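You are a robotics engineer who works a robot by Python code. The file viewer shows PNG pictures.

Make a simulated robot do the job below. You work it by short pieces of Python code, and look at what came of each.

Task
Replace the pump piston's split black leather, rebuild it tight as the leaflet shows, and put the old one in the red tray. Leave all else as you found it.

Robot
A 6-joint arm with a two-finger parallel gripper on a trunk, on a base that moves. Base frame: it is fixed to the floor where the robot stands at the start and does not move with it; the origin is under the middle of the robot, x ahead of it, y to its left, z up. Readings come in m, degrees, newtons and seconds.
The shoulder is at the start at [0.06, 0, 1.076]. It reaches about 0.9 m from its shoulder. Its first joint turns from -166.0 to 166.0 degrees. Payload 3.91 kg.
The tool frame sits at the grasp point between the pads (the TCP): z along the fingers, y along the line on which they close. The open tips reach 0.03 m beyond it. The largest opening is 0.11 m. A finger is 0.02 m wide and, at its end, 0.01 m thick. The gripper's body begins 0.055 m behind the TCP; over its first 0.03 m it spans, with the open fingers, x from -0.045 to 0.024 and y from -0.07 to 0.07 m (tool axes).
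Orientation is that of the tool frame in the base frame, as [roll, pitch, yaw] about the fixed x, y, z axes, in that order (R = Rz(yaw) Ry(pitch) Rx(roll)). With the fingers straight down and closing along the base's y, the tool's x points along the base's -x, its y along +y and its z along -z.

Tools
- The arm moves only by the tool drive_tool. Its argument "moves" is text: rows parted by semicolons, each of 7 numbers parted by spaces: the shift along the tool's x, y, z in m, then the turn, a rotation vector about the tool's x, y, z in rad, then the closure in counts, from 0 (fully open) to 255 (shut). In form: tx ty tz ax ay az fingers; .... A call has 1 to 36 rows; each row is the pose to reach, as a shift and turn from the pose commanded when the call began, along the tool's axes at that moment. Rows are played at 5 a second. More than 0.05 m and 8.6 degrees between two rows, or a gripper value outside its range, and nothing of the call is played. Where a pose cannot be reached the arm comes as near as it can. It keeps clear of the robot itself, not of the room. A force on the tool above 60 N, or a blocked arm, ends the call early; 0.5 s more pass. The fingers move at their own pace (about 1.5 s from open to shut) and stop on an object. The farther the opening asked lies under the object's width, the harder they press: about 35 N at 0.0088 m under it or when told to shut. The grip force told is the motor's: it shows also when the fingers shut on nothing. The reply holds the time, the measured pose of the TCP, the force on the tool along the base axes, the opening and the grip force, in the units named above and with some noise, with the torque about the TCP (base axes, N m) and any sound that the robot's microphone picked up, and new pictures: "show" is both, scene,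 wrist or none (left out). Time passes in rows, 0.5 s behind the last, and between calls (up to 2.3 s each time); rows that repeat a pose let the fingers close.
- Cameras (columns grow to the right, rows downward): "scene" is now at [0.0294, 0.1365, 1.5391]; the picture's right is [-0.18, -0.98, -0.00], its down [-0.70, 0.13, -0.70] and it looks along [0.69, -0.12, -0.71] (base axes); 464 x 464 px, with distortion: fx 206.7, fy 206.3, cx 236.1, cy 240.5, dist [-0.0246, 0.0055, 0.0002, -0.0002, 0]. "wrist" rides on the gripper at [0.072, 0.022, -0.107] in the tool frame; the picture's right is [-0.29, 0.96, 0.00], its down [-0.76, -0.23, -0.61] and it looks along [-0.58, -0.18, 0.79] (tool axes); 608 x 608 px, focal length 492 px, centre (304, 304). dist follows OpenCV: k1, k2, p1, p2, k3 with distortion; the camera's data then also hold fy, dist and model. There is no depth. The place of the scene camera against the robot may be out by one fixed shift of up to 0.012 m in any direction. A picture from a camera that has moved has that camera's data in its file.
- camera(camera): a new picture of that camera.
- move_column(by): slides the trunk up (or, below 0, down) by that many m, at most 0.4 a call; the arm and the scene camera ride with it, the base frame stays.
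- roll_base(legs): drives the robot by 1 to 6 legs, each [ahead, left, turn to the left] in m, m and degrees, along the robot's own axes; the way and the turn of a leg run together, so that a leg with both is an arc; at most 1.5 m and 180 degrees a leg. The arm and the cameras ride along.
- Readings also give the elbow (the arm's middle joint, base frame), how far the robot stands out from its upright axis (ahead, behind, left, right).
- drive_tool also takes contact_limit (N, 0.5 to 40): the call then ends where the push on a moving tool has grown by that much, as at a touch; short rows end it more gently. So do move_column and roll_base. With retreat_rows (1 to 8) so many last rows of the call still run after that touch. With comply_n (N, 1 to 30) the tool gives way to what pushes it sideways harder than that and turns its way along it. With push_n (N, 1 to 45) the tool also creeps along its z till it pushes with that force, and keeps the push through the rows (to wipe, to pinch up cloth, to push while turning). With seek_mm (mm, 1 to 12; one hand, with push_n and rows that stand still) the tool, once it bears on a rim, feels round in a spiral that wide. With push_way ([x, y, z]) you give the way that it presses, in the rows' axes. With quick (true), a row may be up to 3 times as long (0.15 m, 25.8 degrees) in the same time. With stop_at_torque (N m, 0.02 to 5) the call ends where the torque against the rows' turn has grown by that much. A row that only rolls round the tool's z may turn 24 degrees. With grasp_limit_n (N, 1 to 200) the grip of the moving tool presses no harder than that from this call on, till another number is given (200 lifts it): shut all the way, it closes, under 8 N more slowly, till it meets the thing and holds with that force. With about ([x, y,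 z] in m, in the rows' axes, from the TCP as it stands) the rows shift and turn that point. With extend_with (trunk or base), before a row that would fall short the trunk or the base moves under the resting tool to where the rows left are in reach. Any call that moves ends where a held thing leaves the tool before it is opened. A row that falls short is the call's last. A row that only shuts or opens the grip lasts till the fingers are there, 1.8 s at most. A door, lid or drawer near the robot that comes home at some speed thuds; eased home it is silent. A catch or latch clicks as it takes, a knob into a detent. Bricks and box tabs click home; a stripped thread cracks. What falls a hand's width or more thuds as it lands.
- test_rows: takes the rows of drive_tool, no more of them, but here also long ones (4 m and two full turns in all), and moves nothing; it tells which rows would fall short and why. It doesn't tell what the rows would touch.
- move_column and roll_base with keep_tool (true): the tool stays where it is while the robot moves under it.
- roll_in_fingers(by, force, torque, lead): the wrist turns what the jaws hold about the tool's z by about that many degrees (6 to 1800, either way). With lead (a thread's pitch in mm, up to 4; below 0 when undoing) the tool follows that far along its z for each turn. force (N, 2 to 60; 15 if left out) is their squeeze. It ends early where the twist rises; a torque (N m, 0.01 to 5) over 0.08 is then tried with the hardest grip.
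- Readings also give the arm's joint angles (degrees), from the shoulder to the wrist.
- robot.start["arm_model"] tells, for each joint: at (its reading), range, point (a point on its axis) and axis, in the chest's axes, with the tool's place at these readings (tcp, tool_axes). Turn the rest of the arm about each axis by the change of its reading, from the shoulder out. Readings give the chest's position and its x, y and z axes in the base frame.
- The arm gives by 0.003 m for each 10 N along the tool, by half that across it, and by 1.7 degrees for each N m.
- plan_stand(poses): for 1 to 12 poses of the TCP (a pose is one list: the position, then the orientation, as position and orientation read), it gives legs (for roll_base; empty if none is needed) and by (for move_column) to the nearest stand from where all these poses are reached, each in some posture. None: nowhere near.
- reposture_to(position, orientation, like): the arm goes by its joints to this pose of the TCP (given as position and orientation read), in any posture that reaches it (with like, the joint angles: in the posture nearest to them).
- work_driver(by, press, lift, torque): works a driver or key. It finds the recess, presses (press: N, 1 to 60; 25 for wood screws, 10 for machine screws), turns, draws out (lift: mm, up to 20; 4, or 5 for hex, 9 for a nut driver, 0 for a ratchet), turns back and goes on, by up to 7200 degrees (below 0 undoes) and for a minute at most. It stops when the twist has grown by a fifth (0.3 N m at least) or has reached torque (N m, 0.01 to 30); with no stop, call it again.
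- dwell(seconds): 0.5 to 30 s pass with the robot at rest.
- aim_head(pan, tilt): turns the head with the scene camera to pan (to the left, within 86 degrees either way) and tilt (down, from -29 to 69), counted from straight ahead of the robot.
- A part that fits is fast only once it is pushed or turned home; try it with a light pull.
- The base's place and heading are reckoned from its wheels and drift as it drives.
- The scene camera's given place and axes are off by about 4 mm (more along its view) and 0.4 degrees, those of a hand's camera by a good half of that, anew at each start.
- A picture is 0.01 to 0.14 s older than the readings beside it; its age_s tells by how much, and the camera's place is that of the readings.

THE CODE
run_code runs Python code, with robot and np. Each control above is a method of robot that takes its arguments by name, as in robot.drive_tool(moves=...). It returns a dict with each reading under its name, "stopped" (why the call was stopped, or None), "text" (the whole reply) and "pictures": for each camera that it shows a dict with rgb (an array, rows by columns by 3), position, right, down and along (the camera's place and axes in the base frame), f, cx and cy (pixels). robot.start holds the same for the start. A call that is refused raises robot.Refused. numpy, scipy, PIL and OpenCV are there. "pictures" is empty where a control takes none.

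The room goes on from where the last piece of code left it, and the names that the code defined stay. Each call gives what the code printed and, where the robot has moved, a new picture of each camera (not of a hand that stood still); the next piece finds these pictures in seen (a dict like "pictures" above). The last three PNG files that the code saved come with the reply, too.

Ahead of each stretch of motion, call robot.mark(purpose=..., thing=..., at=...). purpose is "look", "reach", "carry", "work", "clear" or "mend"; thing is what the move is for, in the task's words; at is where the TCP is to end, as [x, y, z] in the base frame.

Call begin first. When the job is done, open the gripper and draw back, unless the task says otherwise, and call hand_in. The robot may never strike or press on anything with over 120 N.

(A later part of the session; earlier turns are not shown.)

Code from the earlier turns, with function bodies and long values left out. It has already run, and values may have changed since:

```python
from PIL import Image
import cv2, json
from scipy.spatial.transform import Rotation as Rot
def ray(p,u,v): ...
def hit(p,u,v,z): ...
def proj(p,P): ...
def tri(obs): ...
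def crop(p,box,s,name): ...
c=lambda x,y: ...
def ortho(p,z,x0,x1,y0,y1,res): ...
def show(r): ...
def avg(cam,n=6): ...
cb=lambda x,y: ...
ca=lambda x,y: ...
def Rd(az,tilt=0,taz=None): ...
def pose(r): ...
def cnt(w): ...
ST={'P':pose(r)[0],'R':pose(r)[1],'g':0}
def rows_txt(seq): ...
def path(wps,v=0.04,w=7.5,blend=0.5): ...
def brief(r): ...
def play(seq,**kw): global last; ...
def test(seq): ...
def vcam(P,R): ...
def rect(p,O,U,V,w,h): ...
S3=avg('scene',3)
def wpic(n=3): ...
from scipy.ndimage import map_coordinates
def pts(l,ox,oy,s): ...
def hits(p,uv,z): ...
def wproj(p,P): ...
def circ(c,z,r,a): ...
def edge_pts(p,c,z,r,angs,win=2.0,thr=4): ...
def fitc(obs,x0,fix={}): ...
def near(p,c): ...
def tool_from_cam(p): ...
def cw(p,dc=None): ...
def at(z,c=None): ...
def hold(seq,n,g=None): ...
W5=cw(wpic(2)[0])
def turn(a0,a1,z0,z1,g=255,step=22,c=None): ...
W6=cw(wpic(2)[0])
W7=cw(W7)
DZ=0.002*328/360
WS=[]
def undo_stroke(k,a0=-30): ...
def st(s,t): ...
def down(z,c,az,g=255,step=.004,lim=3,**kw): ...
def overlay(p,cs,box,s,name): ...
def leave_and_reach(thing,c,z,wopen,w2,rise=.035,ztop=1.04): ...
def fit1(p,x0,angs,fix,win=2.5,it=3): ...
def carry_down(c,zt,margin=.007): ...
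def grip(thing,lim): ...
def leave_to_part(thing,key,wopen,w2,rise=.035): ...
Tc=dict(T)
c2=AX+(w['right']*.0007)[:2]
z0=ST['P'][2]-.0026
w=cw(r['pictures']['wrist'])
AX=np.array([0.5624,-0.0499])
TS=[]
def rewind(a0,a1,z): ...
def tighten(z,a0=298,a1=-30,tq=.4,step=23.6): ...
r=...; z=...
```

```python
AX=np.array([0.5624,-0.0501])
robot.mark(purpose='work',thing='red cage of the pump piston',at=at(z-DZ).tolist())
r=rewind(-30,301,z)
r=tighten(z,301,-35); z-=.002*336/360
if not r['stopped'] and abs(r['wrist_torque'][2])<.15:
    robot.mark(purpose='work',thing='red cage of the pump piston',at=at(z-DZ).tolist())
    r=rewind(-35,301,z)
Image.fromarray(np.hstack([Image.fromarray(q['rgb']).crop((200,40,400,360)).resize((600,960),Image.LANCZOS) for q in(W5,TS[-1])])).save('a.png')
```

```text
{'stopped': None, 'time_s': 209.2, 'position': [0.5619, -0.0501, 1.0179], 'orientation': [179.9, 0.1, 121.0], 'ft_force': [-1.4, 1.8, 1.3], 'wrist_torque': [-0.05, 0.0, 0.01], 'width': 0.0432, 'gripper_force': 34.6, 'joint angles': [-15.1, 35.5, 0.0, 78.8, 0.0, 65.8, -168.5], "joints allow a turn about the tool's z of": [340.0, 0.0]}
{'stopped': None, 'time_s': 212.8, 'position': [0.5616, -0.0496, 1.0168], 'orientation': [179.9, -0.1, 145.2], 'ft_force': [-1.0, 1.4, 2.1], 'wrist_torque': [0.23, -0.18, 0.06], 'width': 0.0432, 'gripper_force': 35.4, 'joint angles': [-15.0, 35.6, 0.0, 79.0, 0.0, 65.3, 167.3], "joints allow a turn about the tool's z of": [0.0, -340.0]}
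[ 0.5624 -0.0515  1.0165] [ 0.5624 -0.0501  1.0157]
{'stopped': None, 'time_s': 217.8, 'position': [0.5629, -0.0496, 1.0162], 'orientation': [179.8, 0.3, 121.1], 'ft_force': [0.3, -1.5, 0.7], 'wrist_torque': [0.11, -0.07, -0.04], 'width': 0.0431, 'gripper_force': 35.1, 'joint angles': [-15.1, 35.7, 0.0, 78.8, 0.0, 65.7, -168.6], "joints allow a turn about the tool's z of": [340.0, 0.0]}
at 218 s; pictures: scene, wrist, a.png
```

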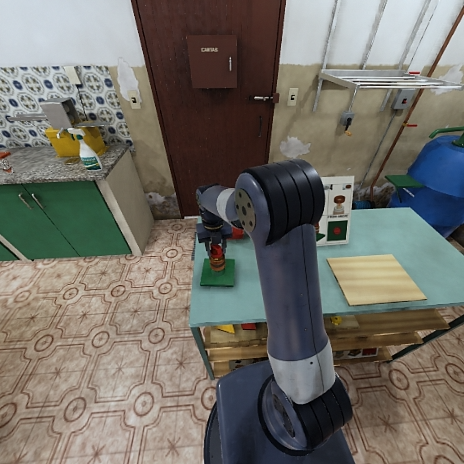

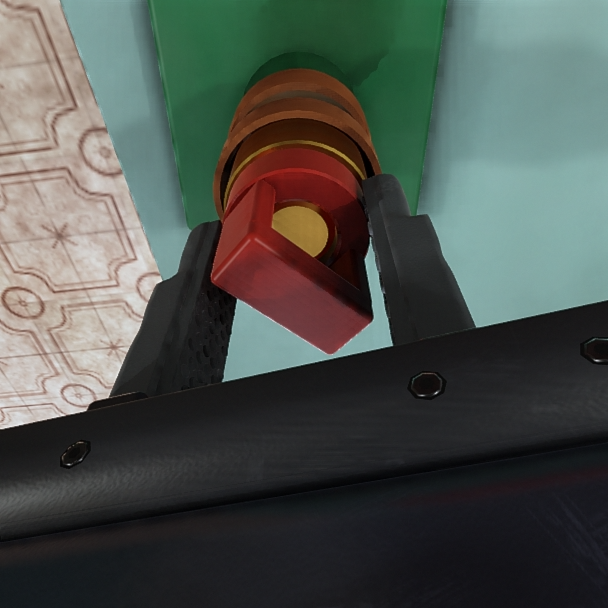

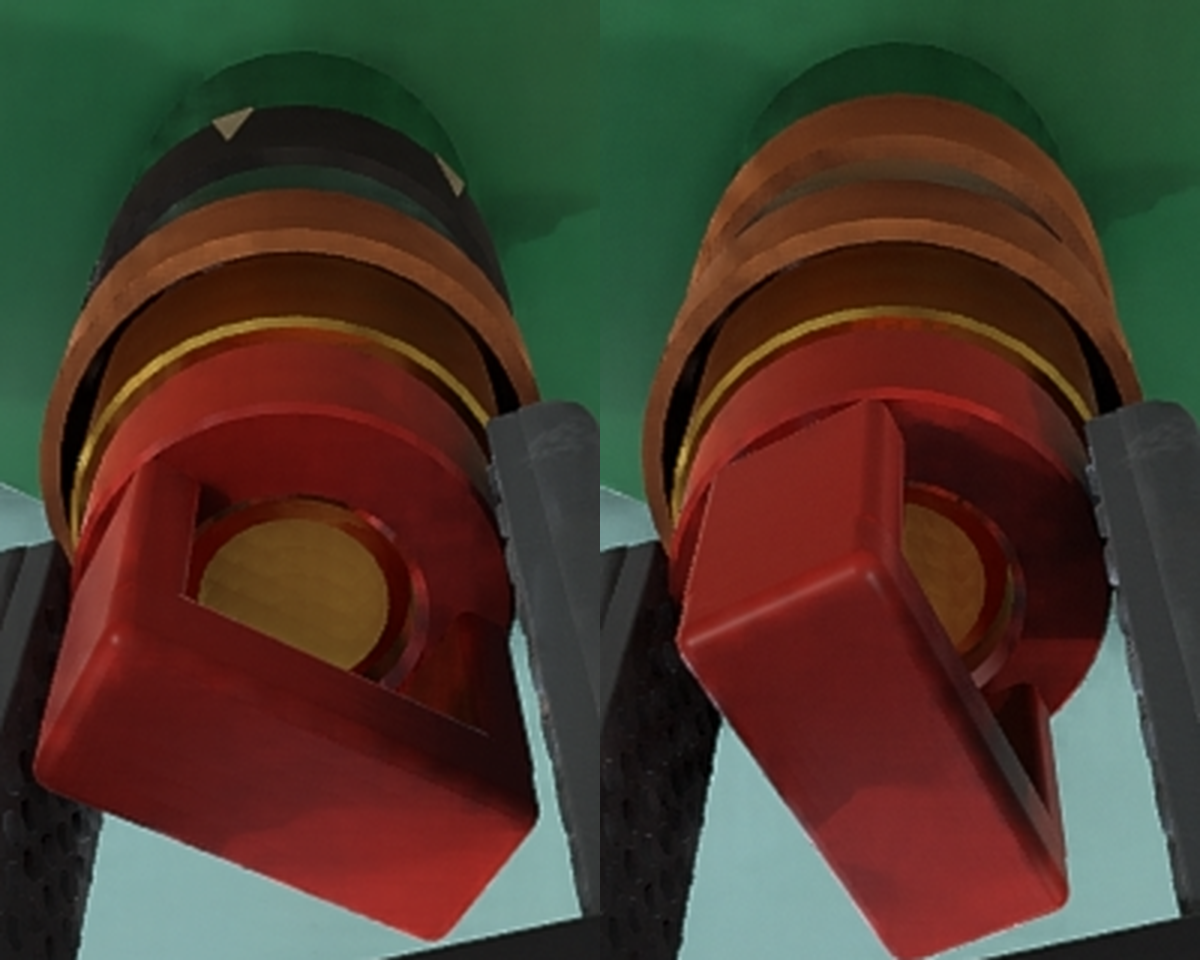

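```python
r=tighten(z,301,-35,tq=.4,step=10)
Image.fromarray(np.hstack([Image.fromarray(q['rgb']).crop((200,40,400,360)).resize((600,960),Image.LANCZOS) for q in(W5,TS[-1])])).save('a.png')
```

```text
(resynced)
{'stopped': 'stopped in row 19: the torque grew by the amount asked; the commanded pose is now the measured one', 'time_s': 222.0, 'position': [0.5618, -0.0501, 1.0154], 'orientation': [180.0, -0.2, -46.2], 'ft_force': [0.5, 0.9, -0.5], 'wrist_torque': [0.02, -0.02, -0.29], 'width': 0.0434, 'gripper_force': 35.2, 'joint angles': [-15.1, 35.8, 0.0, 78.9, 0.0, 65.3, -1.3], "joints allow a turn about the tool's z of": [170.0, -170.0], 'stopped in row 19': 'the torque grew by the amount asked; the commanded pose is now the measured one'}
[ 0.5624 -0.0521  1.015 ] [ 0.5618 -0.0501  1.0154]
at 222 s; pictures: scene, wrist, a.png
```

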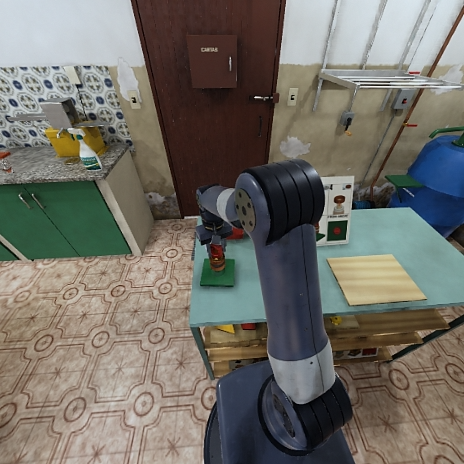

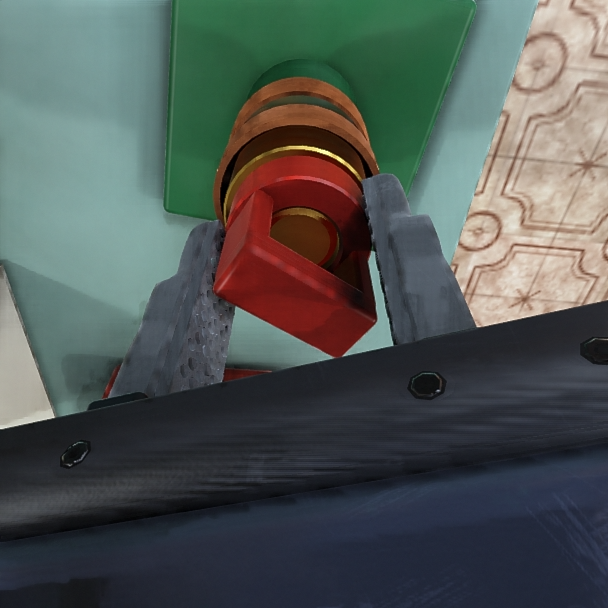

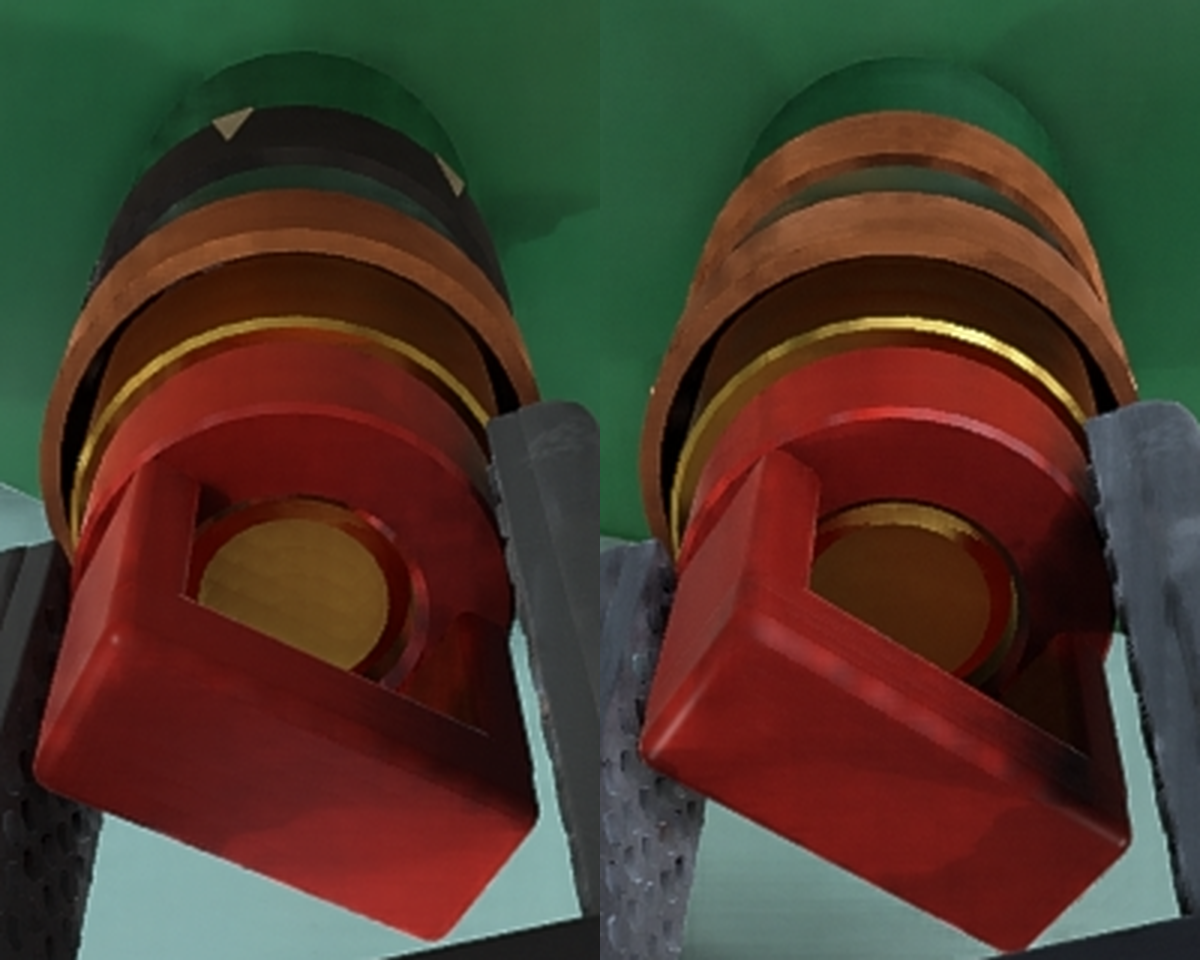

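```python
wt=cw(wpic(4)[0])
def intool(p): q=dict(Tc); q['rgb']=p['rgb']; return q
def show_tool(ps,z,name,hw=.035,res=.0001):
    Image.fromarray(np.hstack([ortho(intool(p),z,-hw,hw,-hw,hw,res) for p in ps])).save(name)
show_tool([W5,wt],-.010,'a.png')
Image.fromarray(np.hstack([Image.fromarray(q['rgb']).crop((245,165,355,285)).resize((880,960),Image.LANCZOS) for q in(W5,wt)])).save('b.png')
print(hits(wt,[(165,211),(477,3)],.873))
```

```text
[[ 0.6069  0.027   0.873 ]
 [ 0.5158 -0.1305  0.873 ]]
at 222 s; pictures: a.png, b.png
```

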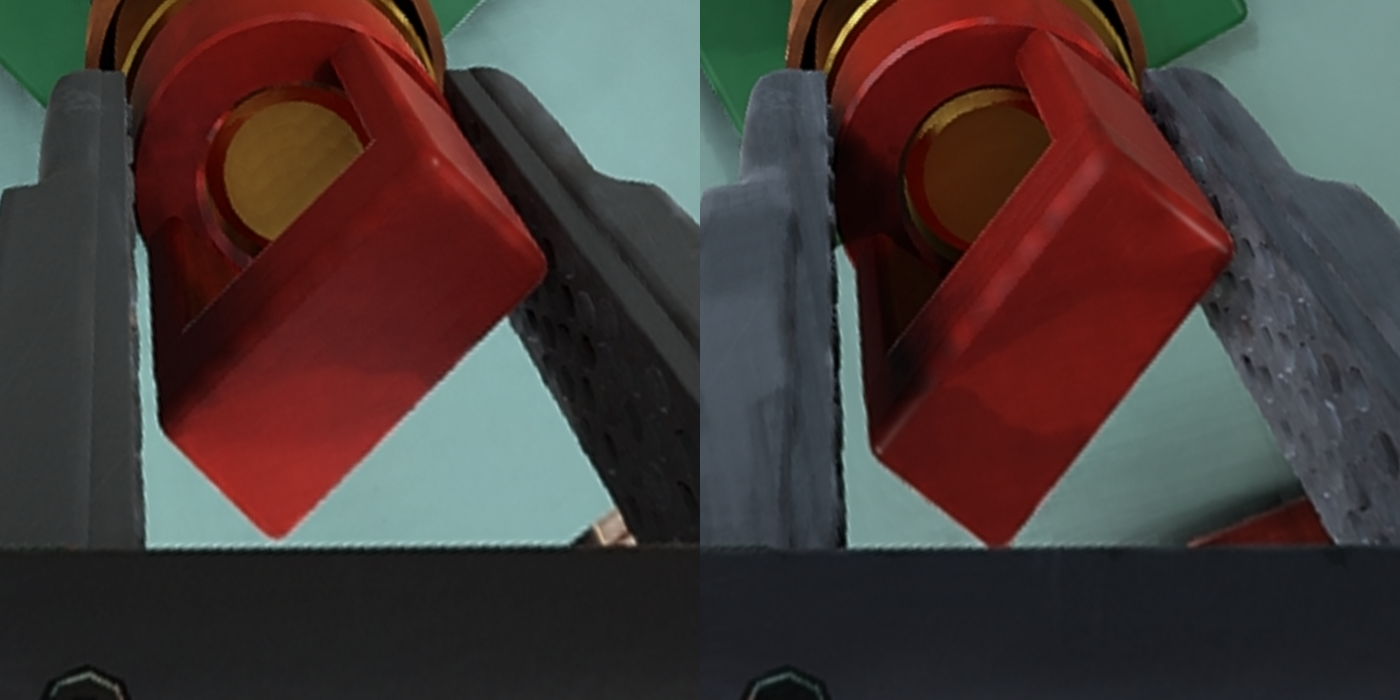

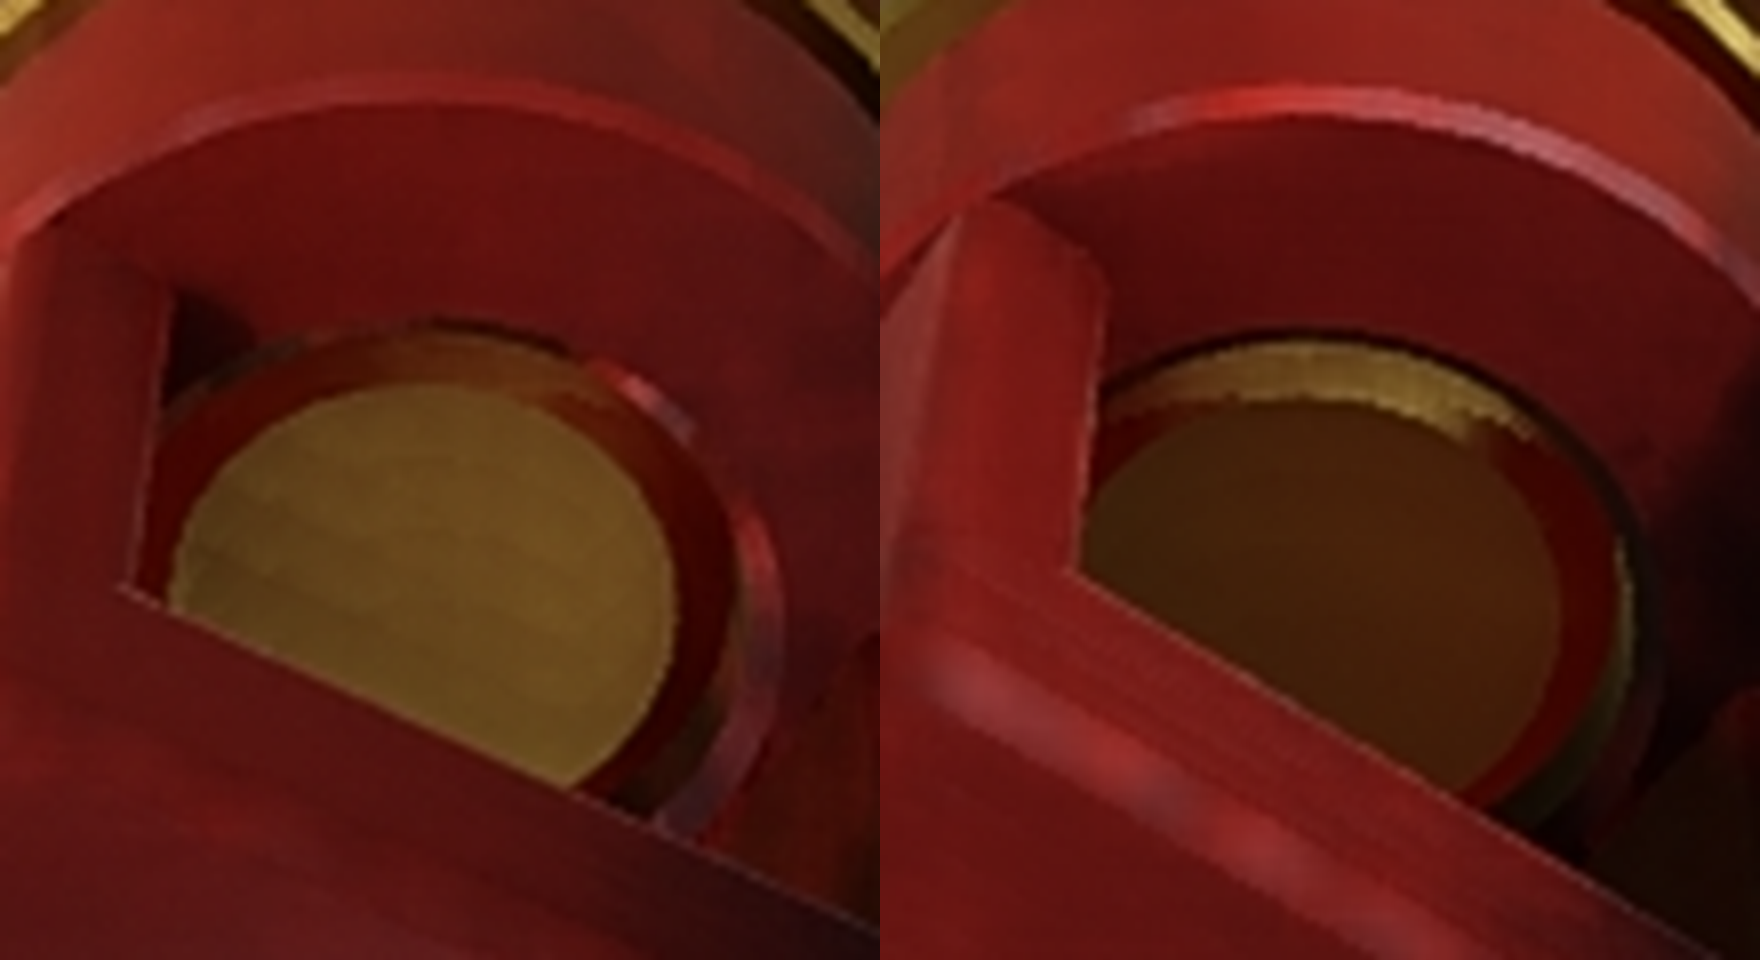

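```python
def roll(deg,n=3):
    return play([(ST['P'],ST['R']@Rot.from_euler('z',deg*(i+1)/n,degrees=True).as_matrix(),255) for i in range(n)],show='wrist')
robot.mark(purpose='work',thing='red cage of the pump piston',at=ST['P'].tolist())
r=roll(3); print(r['text'])
show_tool([wt,r['pictures']['wrist']],-.010,'a.png')
```

```text
{'stopped': None, 'time_s': 222.9, 'position': [0.5616, -0.05, 1.0154], 'orientation': [-179.9, 0.4, -47.7], 'ft_force': [0.1, -1.3, 1.2], 'wrist_torque': [0.02, -0.1, 0.54], 'width': 0.0433, 'gripper_force': 35.1, 'joint angles': [-15.0, 35.6, 0.0, 79.3, 0.1, 64.6, 0.1], "joints allow a turn about the tool's z of": [170.0, -170.0]}
time_s: 222.9
position: [0.5616, -0.05, 1.0154]
orientation: [-179.9, 0.4, -47.7]
ft_force: [0.1, -1.3, 1.2]
wrist_torque: [0.02, -0.1, 0.54]
width: 0.0433
gripper_force: 35.1
joint angles: [-15.0, 35.6, 0.0, 79.3, 0.1, 64.6, 0.1]
elbow: [0.7616, -0.2684, 1.3928]
joints allow a turn about the tool's z of: [170.0, -170.0]
trunk travel left (down, up): [-0.516, 0.074]
robot x, y, heading: [0.9176, -0.4567, 117.3]
stands out: [0.573, 0.296, 0.296, 0.296]
chest position: [0.9149, -0.4577, 1.0743]
chest axes: [[-0.4599, 0.888, -0.0005], [-0.888, -0.4599, -0.0008], [-0.0009, 0.0001, 1.0]]
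head pan, tilt: [-10.2, 45.2]
at 223 s; pictures: scene, wrist, a.png
```

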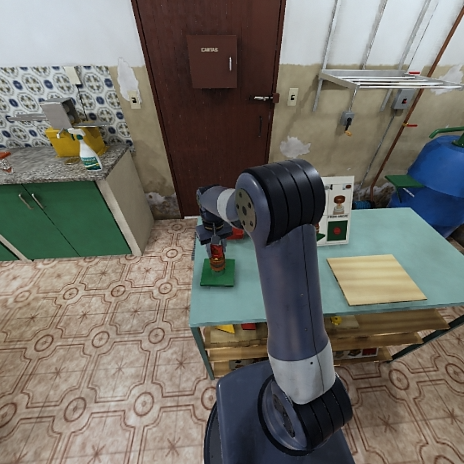

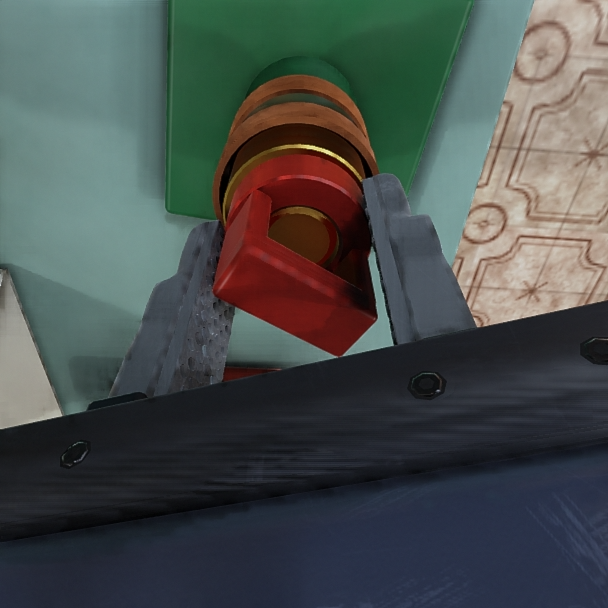

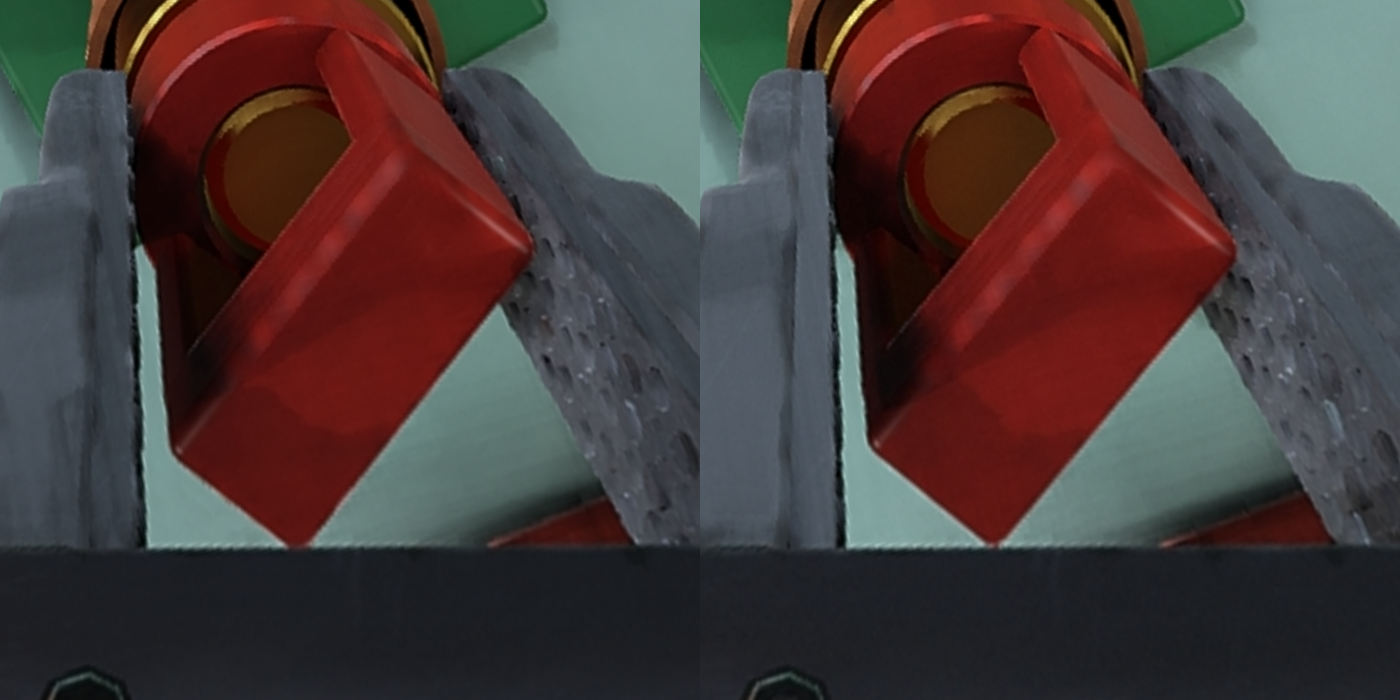

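```python
wprev=r['pictures']['wrist']
r=roll(4)
show_tool([wprev,r['pictures']['wrist']],-.010,'a.png')
```

```text
{'stopped': None, 'time_s': 223.8, 'position': [0.5617, -0.0501, 1.0154], 'orientation': [180.0, 0.0, -52.2], 'ft_force': [-0.2, -2.1, -1.0], 'wrist_torque': [-0.06, -0.01, 0.39], 'width': 0.0434, 'gripper_force': 35.0, 'joint angles': [-15.0, 35.7, 0.0, 79.0, 0.0, 65.2, 4.6], "joints allow a turn about the tool's z of": [160.0, -170.0]}
at 224 s; pictures: scene, wrist, a.png
```

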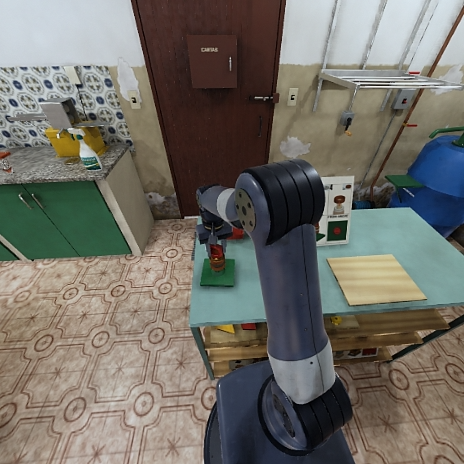

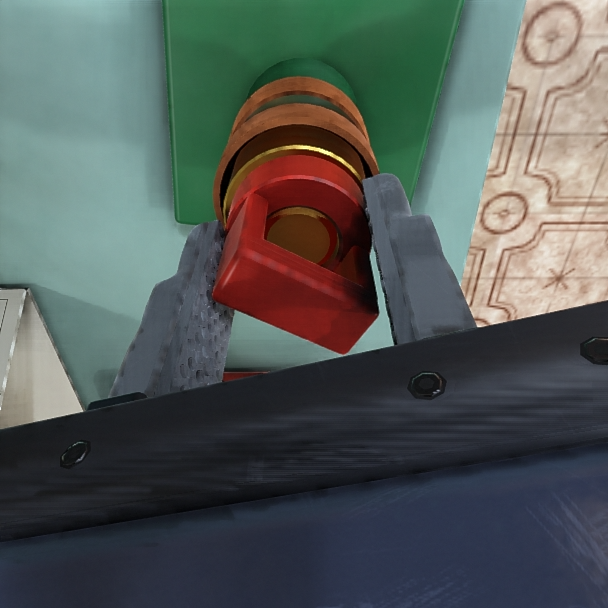

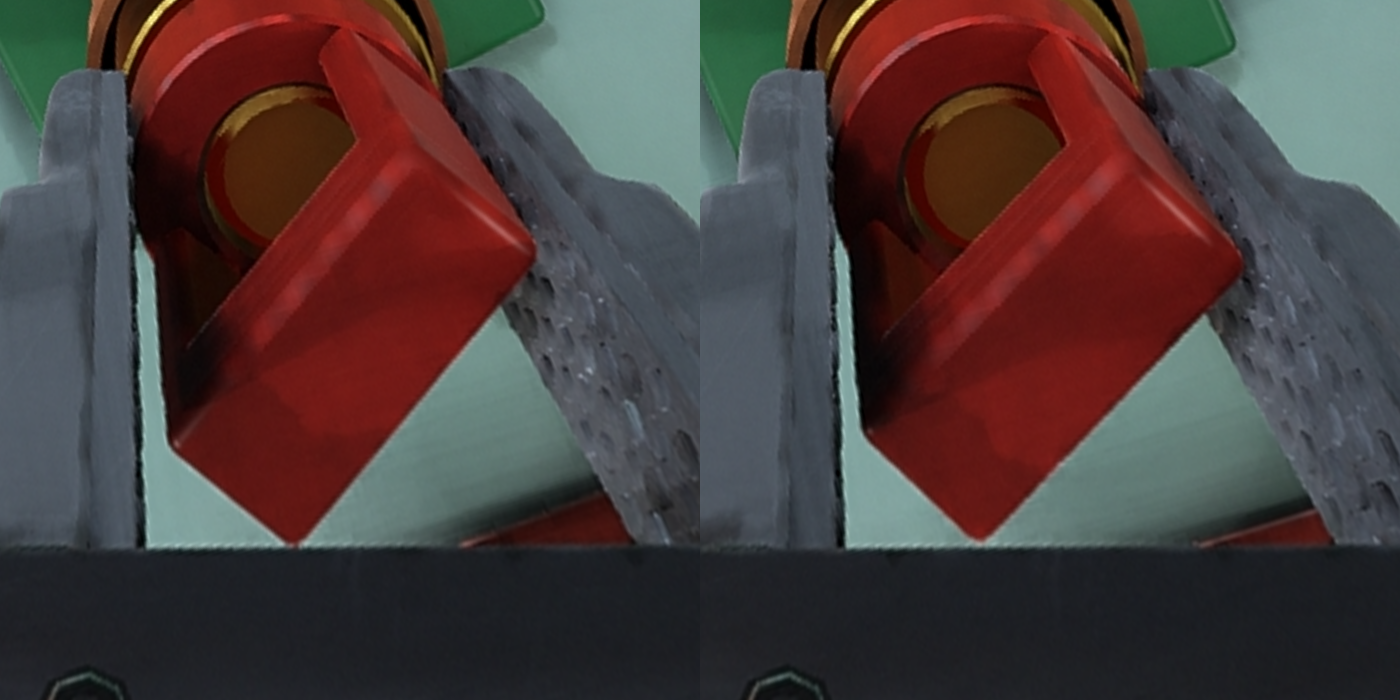

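```python
wl=cw(r['pictures']['wrist']); q=hits(wl,[(218,304),(338,351)],1.0245); bar=np.degrees(np.arctan2(*(q[1]-q[0])[1::-1]))%180; print(bar)
azp=bar-90; assert 75<azp<90
P=np.array([*ST['P'][:2],1.029]); go=cnt(.054)
robot.mark(purpose='work',thing='red cage of the pump piston',at=P.tolist())
first=[(ST['P'].copy(),ST['R'],go)]; ST['g']=go
r=play(hold(first+path([(P,Rd(azp),go)],w=8.2),1,255),show='wrist'); wa=cw(r['pictures']['wrist'])
if .036<r['width']<.042:
    r=roll(3.5); wb=cw(r['pictures']['wrist']); show_tool([wa,wb],.0045,'a.png')
```

```text
173.4563681663672
{'stopped': None, 'time_s': 227.2, 'position': [0.5608, -0.0509, 1.0288], 'orientation': [179.8, 0.4, -96.5], 'ft_force': [-1.2, 0.7, 2.0], 'wrist_torque': [0.11, -0.03, -0.37], 'width': 0.0402, 'gripper_force': 34.8, 'joint angles': [-15.2, 34.5, 0.0, 78.3, -0.1, 66.7, 49.1], "joints allow a turn about the tool's z of": [120.0, -220.0]}
{'stopped': None, 'time_s': 228.0, 'position': [0.5607, -0.0514, 1.0288], 'orientation': [179.9, 0.4, -98.4], 'ft_force': [-0.5, -1.4, 0.3], 'wrist_torque': [0.1, -0.03, 0.56], 'width': 0.0398, 'gripper_force': 33.8, 'joint angles': [-15.2, 34.5, 0.0, 78.3, -0.2, 66.8, 51.0], "joints allow a turn about the tool's z of": [120.0, -220.0]}
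at 228 s; pictures: scene, wrist, a.png
```

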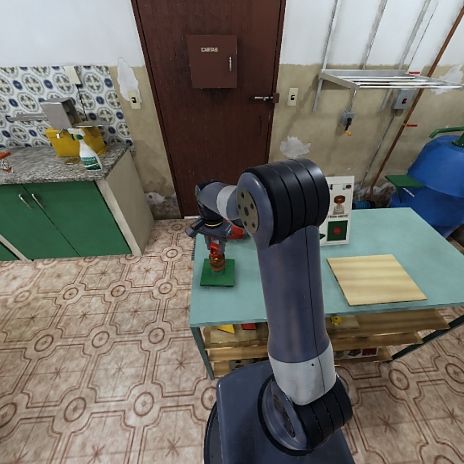

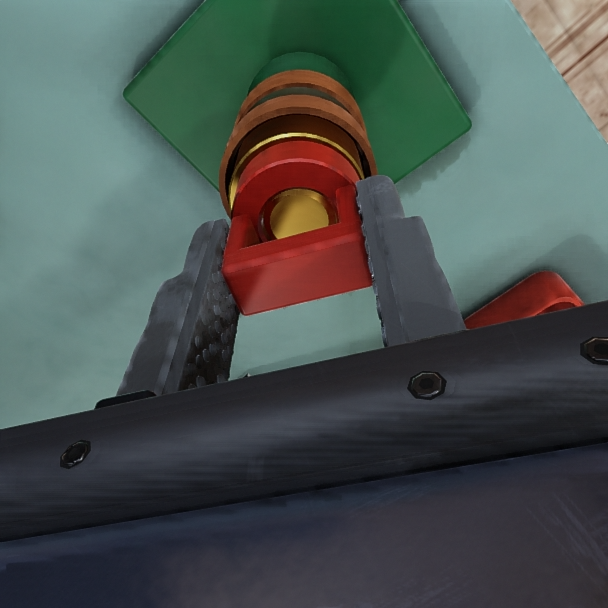

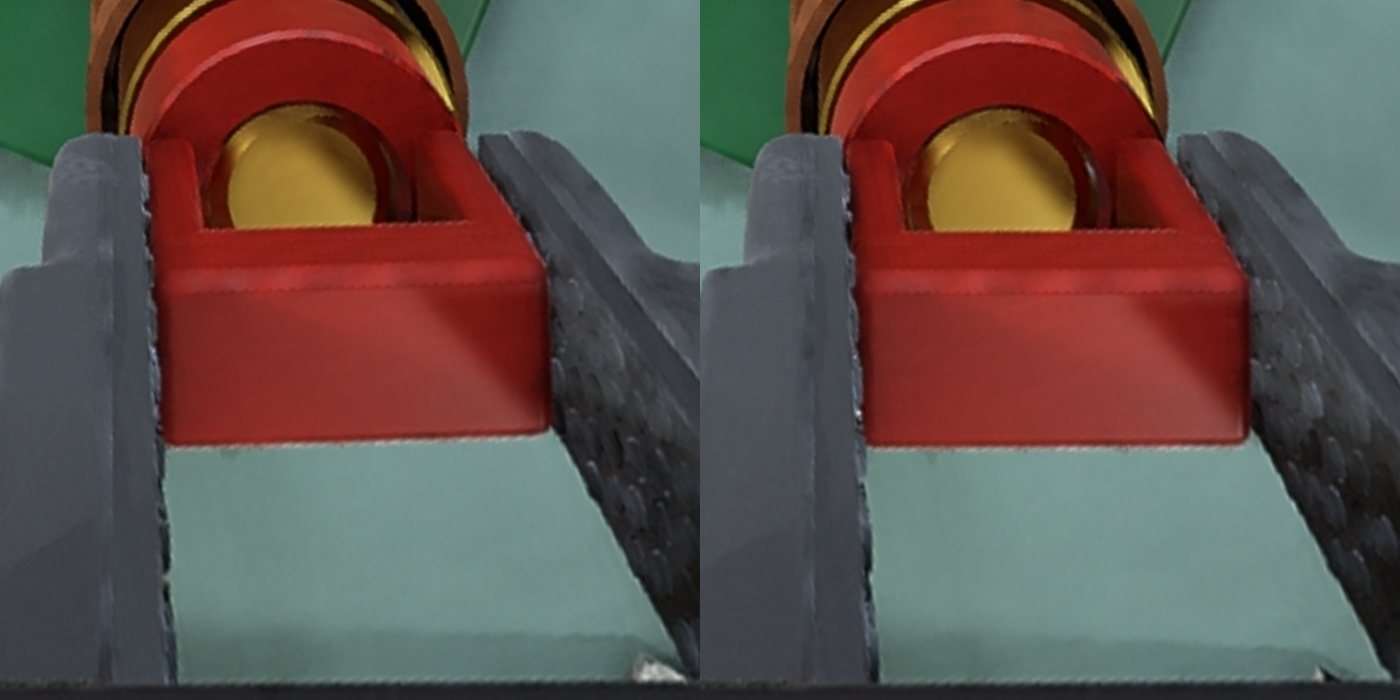

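```python
r=roll(1.3,2); wc_=cw(r['pictures']['wrist']); show_tool([wb,wc_],.0045,'a.png')
```

```text
{'stopped': None, 'time_s': 228.6, 'position': [0.5606, -0.0513, 1.0288], 'orientation': [179.9, 0.3, -99.5], 'ft_force': [-1.0, 0.3, 0.8], 'wrist_torque': [0.07, -0.25, 0.66], 'width': 0.0398, 'gripper_force': 33.3, 'joint angles': [-15.2, 34.5, 0.0, 78.3, -0.1, 66.8, 52.1], "joints allow a turn about the tool's z of": [120.0, -220.0]}
at 229 s; pictures: scene, wrist, a.png
```

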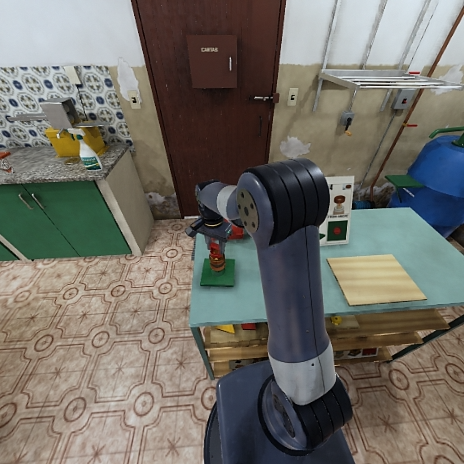

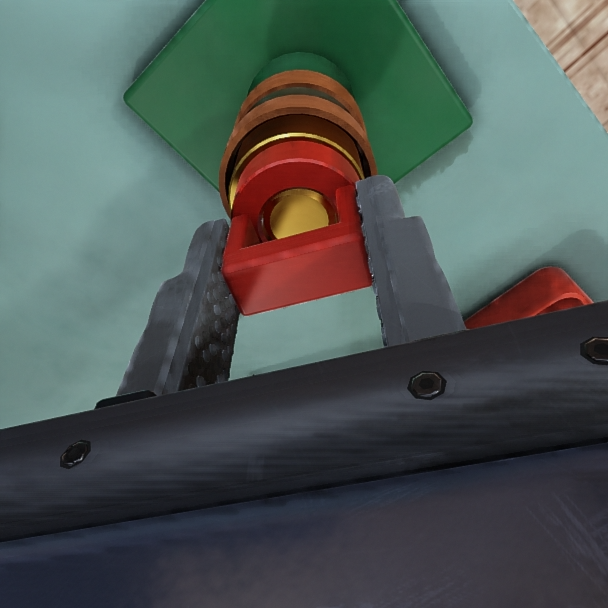

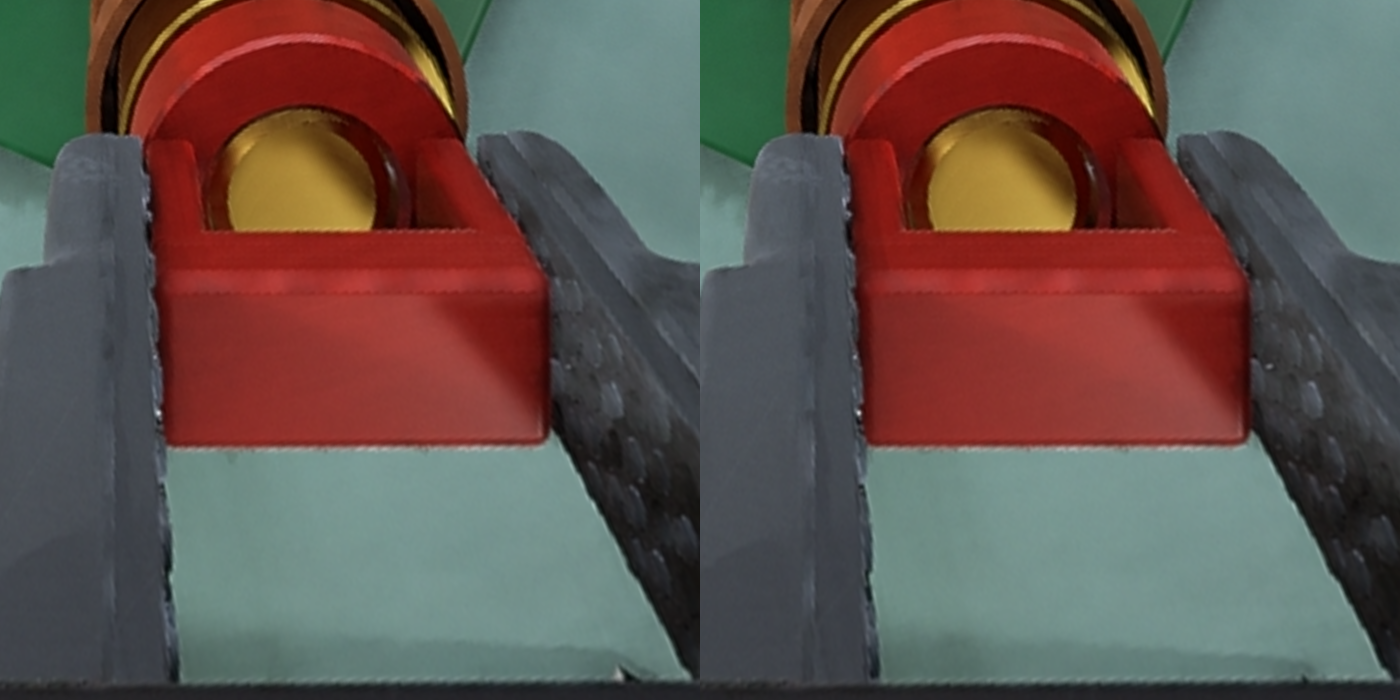

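```python
def line_ang(p,A,B,z,win=4):
    A=np.array([*A,z]);B=np.array([*B,z]); t=np.linspace(0,1,40)[:,None]; uv=wproj(p,A+(B-A)*t); d=uv[-1]-uv[0]; n=np.array([d[1],-d[0]])/np.linalg.norm(d)
    im=cv2.GaussianBlur(p['rgb'].astype(np.float32),(0,0),.6); s=np.arange(-win,win+.01,.1); out=[]
    for a in uv:
        if not(5<a[0]<603 and 5<a[1]<603): continue
        f=lambda o:np.stack([map_coordinates(im[...,k],[a[1]+(s+o)*n[1],a[0]+(s+o)*n[0]],order=1) for k in range(3)],1)
        g=np.linalg.norm(f(.6)-f(-.6),axis=1); w_=np.clip(g-.7*g.max(),0,None); out.append(a+n*(w_@s/w_.sum()))
    q=hits(p,out,z)[:,:2].astype(np.float32); v=cv2.fitLine(q*1000,cv2.DIST_L1,0,.001,.0001).ravel(); return round(float(np.degrees(np.arctan2(v[1],v[0]))%90),2)
for n,p_ in[('wa',wa),('wb',wb),('wc',wc_)]:
    e=[hits(p_,x,z_)[:,:2] for x,z_ in[([(130,87),(198,9)],.873),([(467,117),(405,9)],.873),([(250,314),(362,289)],1.0245)]]
    print(n,line_ang(p_,*e[0],.873),line_ang(p_,*e[1],.873),'bar',line_ang(p_,*e[2],1.0245),'hand',np.degrees(np.arctan2(-p_['R'][1,0],-p_['R'][0,0])).round(2))
e=[hits(W5,x,.873)[:,:2] for x in[[(138,158),(188,8)],[(482,54),(414,8)]]]; print('start',[line_ang(W5,*x,.873) for x in e])
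print(hits(wc_,[(124,98),(472,124)],.873))
```

```text
wa 19.45 14.68 bar 81.52 hand 83.54
wb 15.59 14.16 bar 81.23 hand 81.62
wc 15.27 14.51 bar 80.36 hand 80.52
start [14.9, 14.83]
[[ 0.639  -0.0961  0.873 ]
 [ 0.4837 -0.0043  0.873 ]]
at 229 s; pictures: none, as the robot has not moved
```

```python
def green(p):
    q=dict(p); a=p['rgb'].astype(np.float32); s=(a[...,1]-a[...,2])/(a[...,1]+5)*400; q['rgb']=np.dstack([s]*3); return q
for n,p_ in[('wa',wa),('wb',wb),('wc',wc_)]:
    e=[hits(p_,x,.873)[:,:2] for x in[[(130,88),(198,9)],[(467,117),(405,9)]]]
    print(n,[line_ang(green(p_),*x,.873,win=7) for x in e])
e=[hits(W5,x,.873)[:,:2] for x in[[(138,158),(188,8)],[(482,54),(414,8)]]]; print('start',[line_ang(green(W5),*x,.873,win=6) for x in e])
e=[hits(wt,x,.873)[:,:2] for x in[[(164,200),(171,8)],[(474,12),(418,195)]]]; print('wt',[line_ang(green(wt),*x,.873,win=6) for x in e])
Image.fromarray(np.dstack([wb['rgb'][...,1],wc_['rgb'][...,1],wc_['rgb'][...,1]])).crop((100,0,608,340)).resize((1524,1020),Image.LANCZOS).save('a.png')
```

```text
wa [15.73, 14.86]
wb [14.7, 14.67]
wc [14.71, 14.75]
start [14.8, 14.81]
wt [14.9, 15.95]
at 229 s; pictures: a.png
```

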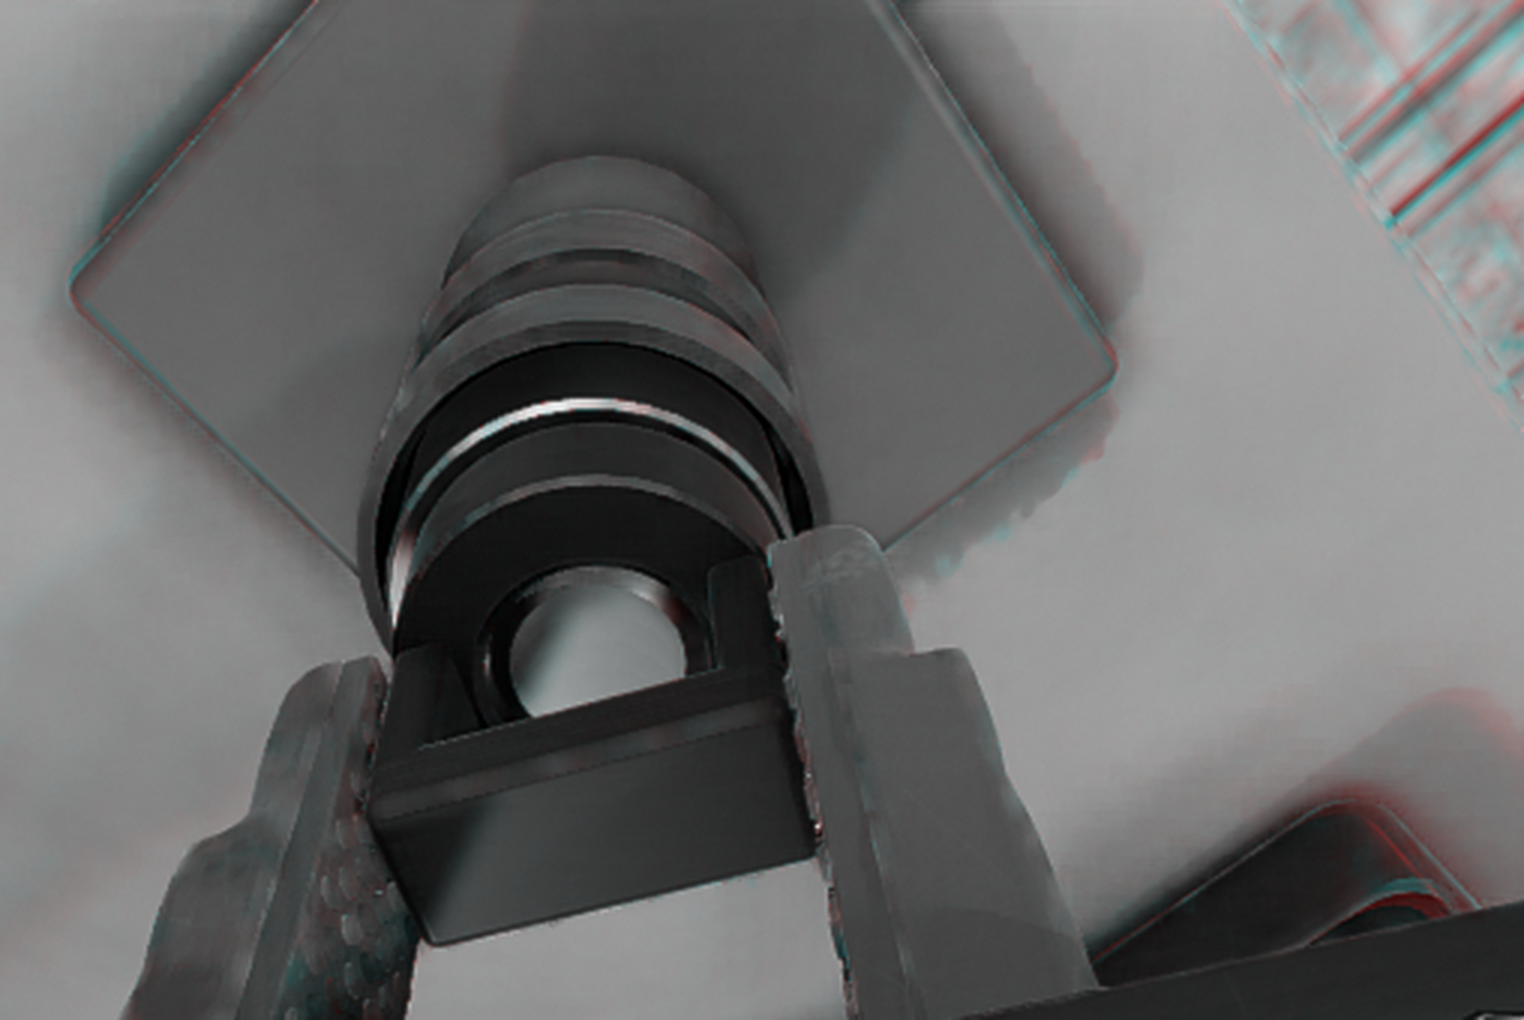

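```python
for p_ in(W5,W6,W7):
    q=intool(p_); e=hits(q,[(222,305),(336,350)],-.01)[:,:2]; print(line_ang(q,*e,-.01))
```

```text
44.9
44.85
44.85
at 229 s; pictures: none, as the robot has not moved
```

```python
P0=ST['P'].copy(); g=cnt(.06); Pe=np.array([0.60,-0.15,1.13])
robot.mark(purpose='clear',thing='pump piston',at=Pe.tolist())
first=[(P0,ST['R'],g)]; ST['g']=g
r=play(first+path([(P0+[0,0,.05],ST['R'],cnt(.075),.025),(Pe,Rd(108,8),0)]))
Sf=avg('scene',4); Wf=cw(wpic(3)[0])
Image.fromarray(np.vstack([Image.fromarray(q['rgb']).crop((180,170,440,330)).resize((1300,800),Image.LANCZOS) for q in(S3,Sf)])).save('a.png')
Image.fromarray(Wf['rgb']).crop((130,20,480,390)).rotate(180).resize((1050,1110),Image.LANCZOS).save('b.png')
```

```text
{'stopped': None, 'time_s': 232.1, 'position': [0.6006, -0.1495, 1.1279], 'orientation': [179.8, 8.4, -71.7], 'ft_force': [-0.3, 0.0, -0.5], 'wrist_torque': [0.02, 0.01, -0.04], 'width': 0.1098, 'gripper_force': 0.1, 'joint angles': [-23.1, 10.7, 0.0, 92.6, -4.5, 69.5, 33.5], "joints allow a turn about the tool's z of": [130.0, -200.0]}
at 232 s; pictures: scene, wrist, a.png, b.png
```

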